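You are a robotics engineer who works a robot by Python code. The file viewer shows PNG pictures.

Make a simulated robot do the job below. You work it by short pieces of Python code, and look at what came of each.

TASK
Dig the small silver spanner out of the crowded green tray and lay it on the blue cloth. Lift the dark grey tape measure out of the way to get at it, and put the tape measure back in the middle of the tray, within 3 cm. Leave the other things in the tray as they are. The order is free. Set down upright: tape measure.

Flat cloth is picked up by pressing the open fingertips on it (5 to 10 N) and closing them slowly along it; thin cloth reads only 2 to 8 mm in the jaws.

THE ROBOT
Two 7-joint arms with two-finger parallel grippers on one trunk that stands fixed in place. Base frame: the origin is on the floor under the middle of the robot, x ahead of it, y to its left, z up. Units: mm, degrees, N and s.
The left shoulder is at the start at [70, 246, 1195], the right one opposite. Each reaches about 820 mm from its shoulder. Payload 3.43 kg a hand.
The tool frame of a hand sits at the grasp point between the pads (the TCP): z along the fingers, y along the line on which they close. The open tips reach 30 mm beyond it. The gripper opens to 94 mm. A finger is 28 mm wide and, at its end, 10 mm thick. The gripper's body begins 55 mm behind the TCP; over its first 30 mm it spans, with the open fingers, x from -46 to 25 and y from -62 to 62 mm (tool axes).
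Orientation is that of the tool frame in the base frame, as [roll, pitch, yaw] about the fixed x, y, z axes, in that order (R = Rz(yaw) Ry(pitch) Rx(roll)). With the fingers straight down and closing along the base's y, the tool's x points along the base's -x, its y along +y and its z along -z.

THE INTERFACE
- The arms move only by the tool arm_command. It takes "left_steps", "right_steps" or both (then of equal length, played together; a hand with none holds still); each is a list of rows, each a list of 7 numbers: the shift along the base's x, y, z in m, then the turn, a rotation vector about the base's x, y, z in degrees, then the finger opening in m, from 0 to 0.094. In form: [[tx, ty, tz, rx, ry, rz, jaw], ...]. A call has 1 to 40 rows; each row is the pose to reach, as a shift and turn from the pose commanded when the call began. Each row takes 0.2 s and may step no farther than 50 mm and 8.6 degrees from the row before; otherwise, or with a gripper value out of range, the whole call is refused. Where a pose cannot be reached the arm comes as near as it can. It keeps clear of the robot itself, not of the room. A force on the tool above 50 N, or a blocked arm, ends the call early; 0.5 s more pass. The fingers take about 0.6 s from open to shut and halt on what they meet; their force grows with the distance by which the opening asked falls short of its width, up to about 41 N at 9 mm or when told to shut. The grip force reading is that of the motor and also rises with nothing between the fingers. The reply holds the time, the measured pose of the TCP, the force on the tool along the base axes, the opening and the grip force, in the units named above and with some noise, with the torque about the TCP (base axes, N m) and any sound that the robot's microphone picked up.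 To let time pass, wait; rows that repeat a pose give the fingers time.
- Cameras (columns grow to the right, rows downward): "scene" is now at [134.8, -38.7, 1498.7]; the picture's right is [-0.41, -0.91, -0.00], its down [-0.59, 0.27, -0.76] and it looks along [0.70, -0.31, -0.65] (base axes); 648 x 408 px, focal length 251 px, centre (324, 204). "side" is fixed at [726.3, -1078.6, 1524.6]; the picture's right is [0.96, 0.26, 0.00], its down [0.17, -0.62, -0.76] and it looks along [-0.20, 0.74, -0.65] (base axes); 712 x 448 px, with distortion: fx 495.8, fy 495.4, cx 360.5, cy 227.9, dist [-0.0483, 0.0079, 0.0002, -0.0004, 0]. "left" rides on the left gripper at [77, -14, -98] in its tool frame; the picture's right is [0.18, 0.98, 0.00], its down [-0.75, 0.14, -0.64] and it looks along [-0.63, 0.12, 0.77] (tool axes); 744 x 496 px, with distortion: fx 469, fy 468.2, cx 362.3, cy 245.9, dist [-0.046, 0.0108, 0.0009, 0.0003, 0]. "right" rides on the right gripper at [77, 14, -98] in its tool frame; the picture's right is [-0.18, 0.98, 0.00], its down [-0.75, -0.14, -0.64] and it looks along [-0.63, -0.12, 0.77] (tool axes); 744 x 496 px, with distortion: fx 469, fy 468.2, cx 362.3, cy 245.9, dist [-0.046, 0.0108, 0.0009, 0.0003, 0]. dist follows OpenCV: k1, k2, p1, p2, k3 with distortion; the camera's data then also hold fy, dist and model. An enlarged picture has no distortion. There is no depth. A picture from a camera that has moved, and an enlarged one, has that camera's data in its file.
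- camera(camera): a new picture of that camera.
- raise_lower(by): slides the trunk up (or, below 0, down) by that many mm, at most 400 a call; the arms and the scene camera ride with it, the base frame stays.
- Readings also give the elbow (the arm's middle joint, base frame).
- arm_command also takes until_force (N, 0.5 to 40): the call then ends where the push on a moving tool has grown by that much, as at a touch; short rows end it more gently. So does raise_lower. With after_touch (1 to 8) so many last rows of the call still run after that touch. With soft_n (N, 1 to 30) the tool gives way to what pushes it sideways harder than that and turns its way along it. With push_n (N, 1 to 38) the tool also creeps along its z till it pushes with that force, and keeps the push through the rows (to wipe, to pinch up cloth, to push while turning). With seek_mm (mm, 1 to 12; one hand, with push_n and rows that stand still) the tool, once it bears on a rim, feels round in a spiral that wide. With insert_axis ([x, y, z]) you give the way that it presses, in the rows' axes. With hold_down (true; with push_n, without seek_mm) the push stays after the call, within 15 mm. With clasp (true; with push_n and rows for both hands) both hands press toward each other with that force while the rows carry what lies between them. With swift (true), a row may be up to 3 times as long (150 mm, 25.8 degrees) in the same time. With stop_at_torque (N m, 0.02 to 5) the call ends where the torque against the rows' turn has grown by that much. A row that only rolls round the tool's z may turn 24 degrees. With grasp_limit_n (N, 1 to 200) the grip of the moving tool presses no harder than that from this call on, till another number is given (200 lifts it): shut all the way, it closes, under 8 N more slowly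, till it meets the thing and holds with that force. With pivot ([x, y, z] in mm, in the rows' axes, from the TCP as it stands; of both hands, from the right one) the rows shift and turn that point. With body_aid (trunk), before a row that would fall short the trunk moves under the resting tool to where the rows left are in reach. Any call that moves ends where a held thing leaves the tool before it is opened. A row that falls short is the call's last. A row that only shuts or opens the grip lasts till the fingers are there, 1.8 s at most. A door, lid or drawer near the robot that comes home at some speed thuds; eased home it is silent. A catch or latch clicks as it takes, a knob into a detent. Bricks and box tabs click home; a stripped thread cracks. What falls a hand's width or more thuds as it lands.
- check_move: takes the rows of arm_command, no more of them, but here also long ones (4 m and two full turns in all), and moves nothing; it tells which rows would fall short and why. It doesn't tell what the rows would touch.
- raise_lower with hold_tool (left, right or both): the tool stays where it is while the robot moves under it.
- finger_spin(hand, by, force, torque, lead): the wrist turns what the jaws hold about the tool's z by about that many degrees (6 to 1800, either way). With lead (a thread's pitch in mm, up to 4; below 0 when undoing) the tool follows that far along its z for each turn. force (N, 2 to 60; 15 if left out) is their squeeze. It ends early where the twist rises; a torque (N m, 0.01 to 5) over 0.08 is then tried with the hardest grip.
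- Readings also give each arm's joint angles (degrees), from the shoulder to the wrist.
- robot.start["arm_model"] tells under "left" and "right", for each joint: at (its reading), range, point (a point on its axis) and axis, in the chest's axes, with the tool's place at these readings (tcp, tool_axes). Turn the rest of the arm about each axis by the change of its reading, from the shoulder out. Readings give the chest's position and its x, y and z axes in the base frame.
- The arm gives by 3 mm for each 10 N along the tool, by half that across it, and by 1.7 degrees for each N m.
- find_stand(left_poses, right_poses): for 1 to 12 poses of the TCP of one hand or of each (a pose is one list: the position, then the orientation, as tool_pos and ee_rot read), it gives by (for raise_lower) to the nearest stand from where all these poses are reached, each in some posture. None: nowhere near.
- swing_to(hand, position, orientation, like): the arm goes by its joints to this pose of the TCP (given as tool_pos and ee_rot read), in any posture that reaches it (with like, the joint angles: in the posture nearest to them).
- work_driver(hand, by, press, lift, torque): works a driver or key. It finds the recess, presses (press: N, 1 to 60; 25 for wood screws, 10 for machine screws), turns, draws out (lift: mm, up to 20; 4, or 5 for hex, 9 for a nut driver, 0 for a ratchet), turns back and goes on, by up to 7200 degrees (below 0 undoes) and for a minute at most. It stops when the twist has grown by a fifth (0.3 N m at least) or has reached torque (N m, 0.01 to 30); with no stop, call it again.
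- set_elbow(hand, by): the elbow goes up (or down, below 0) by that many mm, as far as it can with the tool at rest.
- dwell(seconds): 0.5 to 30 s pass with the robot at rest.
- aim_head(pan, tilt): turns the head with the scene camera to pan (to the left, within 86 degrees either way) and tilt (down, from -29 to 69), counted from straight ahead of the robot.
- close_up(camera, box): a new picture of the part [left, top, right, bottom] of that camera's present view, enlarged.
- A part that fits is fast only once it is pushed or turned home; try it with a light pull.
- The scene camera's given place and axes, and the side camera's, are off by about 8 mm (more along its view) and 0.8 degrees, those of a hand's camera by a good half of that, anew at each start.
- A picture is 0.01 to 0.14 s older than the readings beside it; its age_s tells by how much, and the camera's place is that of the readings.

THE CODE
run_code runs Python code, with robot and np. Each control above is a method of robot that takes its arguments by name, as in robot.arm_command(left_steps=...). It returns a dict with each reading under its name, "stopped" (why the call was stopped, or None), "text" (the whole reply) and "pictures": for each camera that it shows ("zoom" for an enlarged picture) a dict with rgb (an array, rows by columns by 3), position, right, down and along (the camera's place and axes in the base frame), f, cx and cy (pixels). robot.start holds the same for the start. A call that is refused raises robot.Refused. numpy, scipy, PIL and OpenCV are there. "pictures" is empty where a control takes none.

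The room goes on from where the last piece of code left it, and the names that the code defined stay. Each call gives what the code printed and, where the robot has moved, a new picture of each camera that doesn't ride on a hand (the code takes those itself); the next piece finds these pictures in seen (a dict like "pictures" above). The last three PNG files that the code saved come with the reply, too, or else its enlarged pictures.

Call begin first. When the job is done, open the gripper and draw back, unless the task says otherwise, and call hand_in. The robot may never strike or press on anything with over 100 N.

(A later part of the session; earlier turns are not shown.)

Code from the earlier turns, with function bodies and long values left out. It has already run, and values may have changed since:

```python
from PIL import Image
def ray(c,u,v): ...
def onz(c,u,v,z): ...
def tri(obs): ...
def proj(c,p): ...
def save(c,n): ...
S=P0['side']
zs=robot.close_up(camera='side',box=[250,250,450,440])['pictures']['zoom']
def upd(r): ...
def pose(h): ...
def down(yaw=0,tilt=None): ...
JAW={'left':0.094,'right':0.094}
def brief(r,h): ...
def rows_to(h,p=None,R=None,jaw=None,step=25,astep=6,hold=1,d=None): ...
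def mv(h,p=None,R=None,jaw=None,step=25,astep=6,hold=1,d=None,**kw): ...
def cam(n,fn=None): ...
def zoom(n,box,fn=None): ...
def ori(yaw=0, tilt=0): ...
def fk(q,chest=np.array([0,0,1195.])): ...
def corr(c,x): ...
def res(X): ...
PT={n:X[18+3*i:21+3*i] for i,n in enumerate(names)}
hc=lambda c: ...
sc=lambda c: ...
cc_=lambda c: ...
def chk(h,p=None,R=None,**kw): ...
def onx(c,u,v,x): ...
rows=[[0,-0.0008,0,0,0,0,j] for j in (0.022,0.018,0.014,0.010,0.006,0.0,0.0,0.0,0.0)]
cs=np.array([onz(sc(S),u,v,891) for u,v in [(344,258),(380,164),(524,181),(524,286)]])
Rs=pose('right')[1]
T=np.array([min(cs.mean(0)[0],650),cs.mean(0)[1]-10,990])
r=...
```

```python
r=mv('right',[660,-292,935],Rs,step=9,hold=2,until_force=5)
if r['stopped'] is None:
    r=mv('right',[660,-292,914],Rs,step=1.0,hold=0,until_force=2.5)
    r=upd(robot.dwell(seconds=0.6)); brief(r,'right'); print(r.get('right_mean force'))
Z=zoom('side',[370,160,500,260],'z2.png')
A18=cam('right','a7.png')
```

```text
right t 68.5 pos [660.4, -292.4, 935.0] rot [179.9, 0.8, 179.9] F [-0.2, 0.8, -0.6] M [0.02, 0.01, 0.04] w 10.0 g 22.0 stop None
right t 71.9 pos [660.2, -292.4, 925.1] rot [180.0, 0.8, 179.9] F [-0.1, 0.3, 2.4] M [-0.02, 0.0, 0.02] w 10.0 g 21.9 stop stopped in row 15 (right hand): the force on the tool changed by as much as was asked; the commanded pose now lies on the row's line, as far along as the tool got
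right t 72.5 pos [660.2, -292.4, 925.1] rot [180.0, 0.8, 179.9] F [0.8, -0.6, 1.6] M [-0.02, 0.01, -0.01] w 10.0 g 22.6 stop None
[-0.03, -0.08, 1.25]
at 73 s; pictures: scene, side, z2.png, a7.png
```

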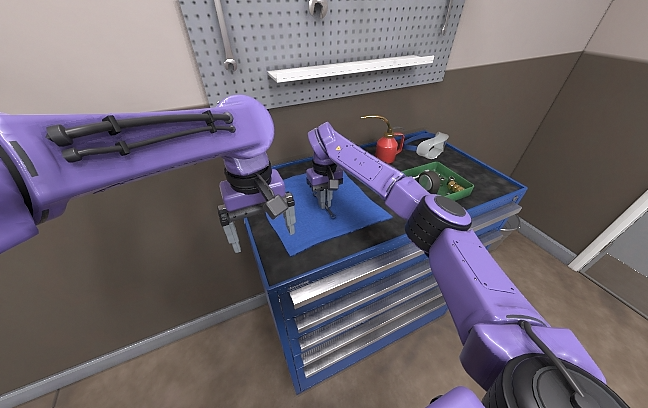

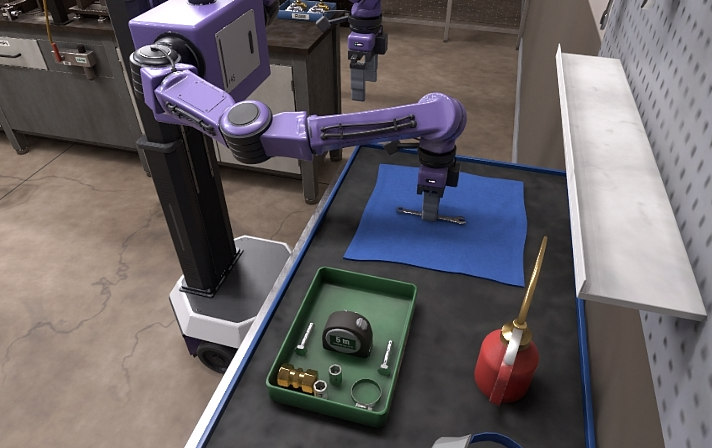

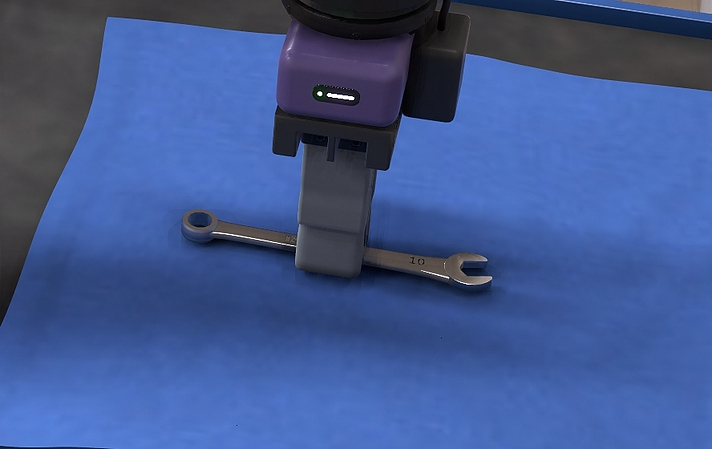

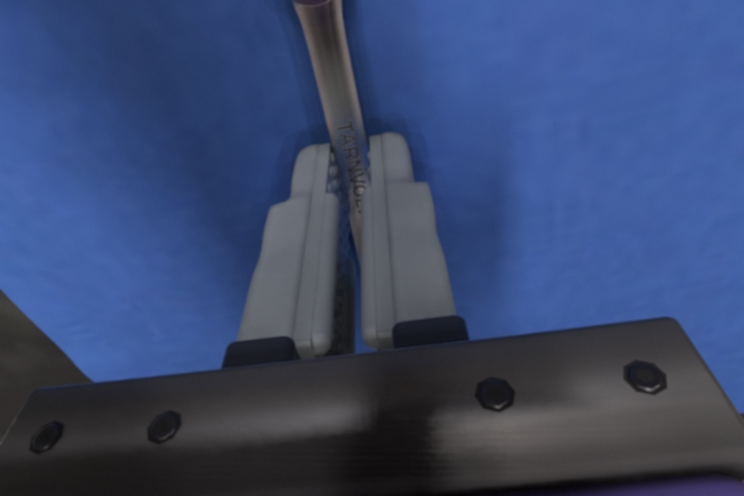

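```python
rows=[[0,0,0.0008,0,0,0,j] for j in (0.0,0.0,0.008,0.012,0.016,0.020,0.024,0.024)]
r=upd(robot.arm_command(right_steps=rows)); JAW['right']=0.024; brief(r,'right')
r=mv('right',d=[0,0,25],step=5,hold=0)
r=mv('right',d=[-10,0,85],step=17,jaw=0.05,hold=1)
if chk('right',[490,-450,1110],ori(0,0)):
    r=mv('right',[490,-450,1110],ori(0,0),jaw=0.094,step=22,hold=3)
F1=cam('right','a7.png')
F2=zoom('side',[250,250,450,440],'z1.png')
F3=zoom('side',[330,140,550,300],'z2.png')
```

```text
right t 74.2 pos [659.8, -292.5, 925.4] rot [179.9, 0.8, 179.9] F [-0.1, 0.8, 0.6] M [0.01, 0.03, 0.01] w 23.7 g 0.1 stop None
right t 75.7 pos [659.7, -293.2, 950.3] rot [179.9, 0.8, 179.9] F [-0.2, 0.5, 0.0] M [0.04, 0.03, 0.0] w 23.7 g 0.1 stop None
right t 77.3 pos [649.7, -291.9, 1035.6] rot [179.9, 0.8, 179.9] F [0.1, -1.0, -0.2] M [0.01, 0.0, -0.01] w 49.6 g 0.1 stop None
check: every row is in reach
right t 80.2 pos [490.9, -450.6, 1108.4] rot [-180.0, 0.1, -179.9] F [0.2, 0.5, -1.1] M [0.01, -0.01, -0.04] w 93.6 g 0.2 stop None
at 80 s; pictures: scene, side, a7.png, z1.png, z2.png
```

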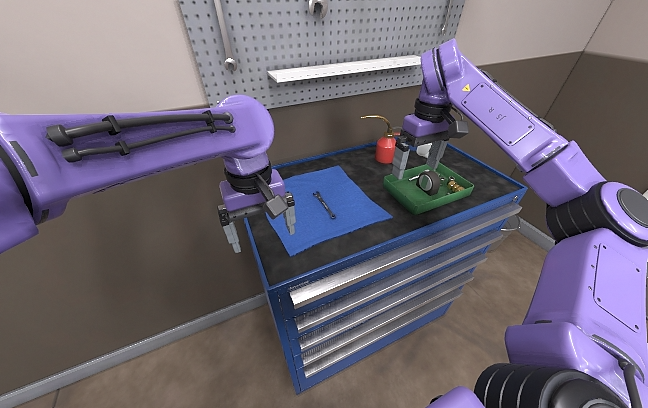

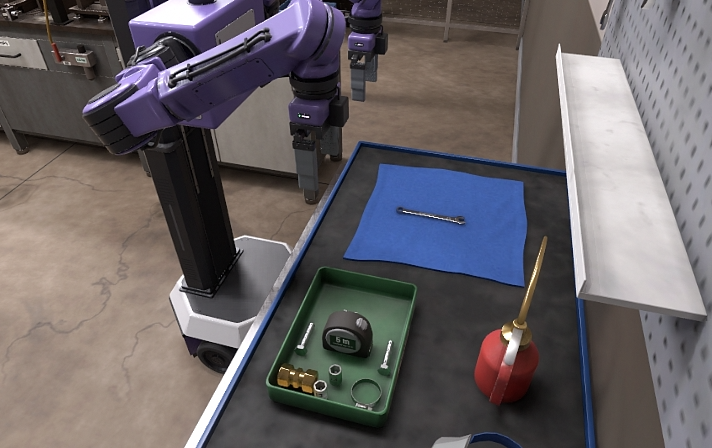

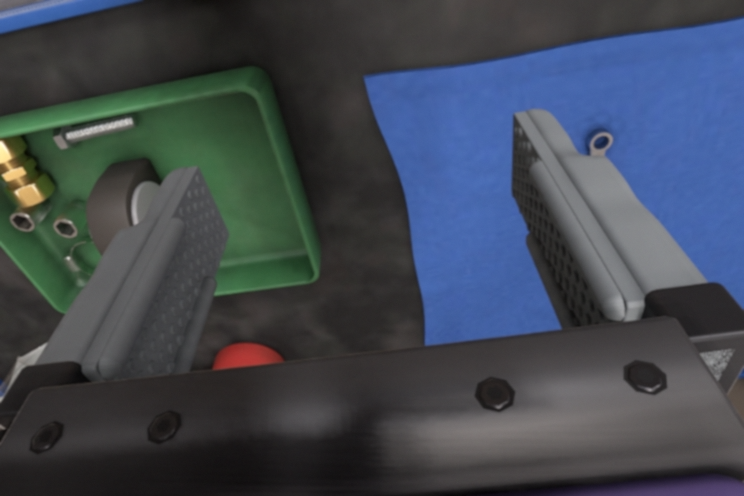

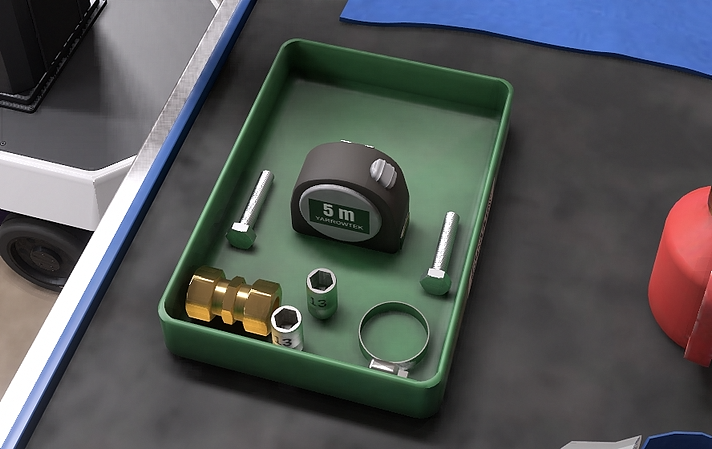

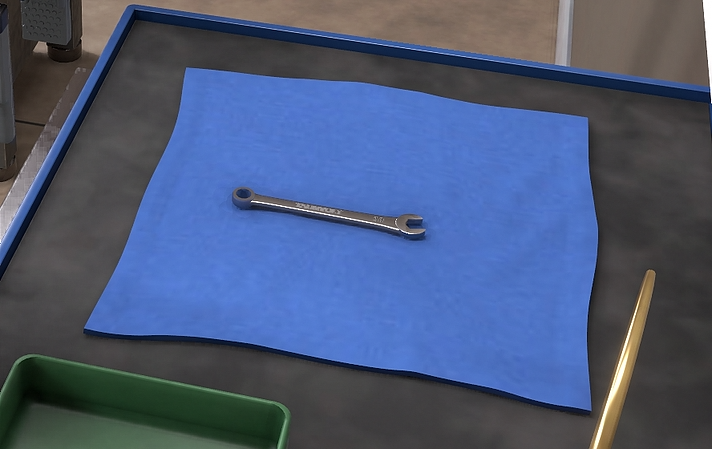

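```python
a=onz(sc(F2),293,231,894);b=onz(sc(F2),398,254,894)
c=(a+b)/2+[0,15,0]; tc=np.mean([PT[k] for k in ['r--','r++','r-+','r+-']],0)
print(a,b,c,tc,np.linalg.norm((c-tc)[:2]))
im=np.hstack([zs['rgb'][150:430,150:490],F2['rgb'][150:430,150:490]])
Image.fromarray(im).resize((1360,560),Image.LANCZOS).save('cmp.png')
```

```text
[ 553.03948126 -653.46411557  894.        ] [ 623.3734894  -652.79817616  894.        ] [ 588.20648533 -638.13114587  894.        ] [ 587.71190427 -634.54096854  925.65206396] 3.6240838380964395
at 80 s; pictures: cmp.png
```

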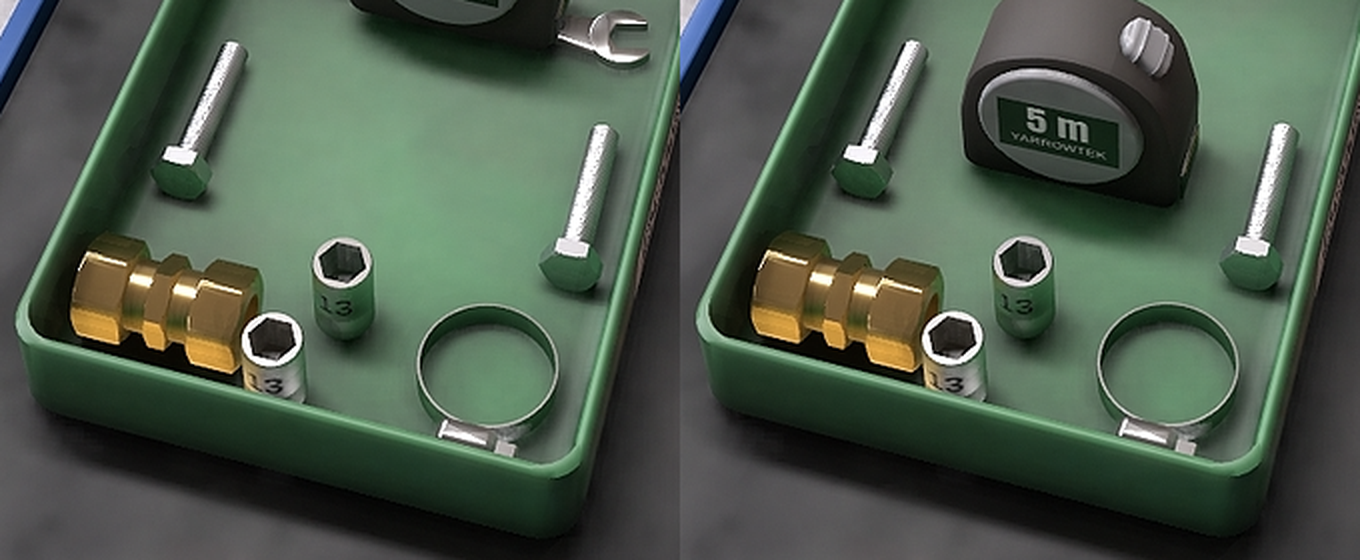

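Request:
hand_in()

```text
Handed in.
```

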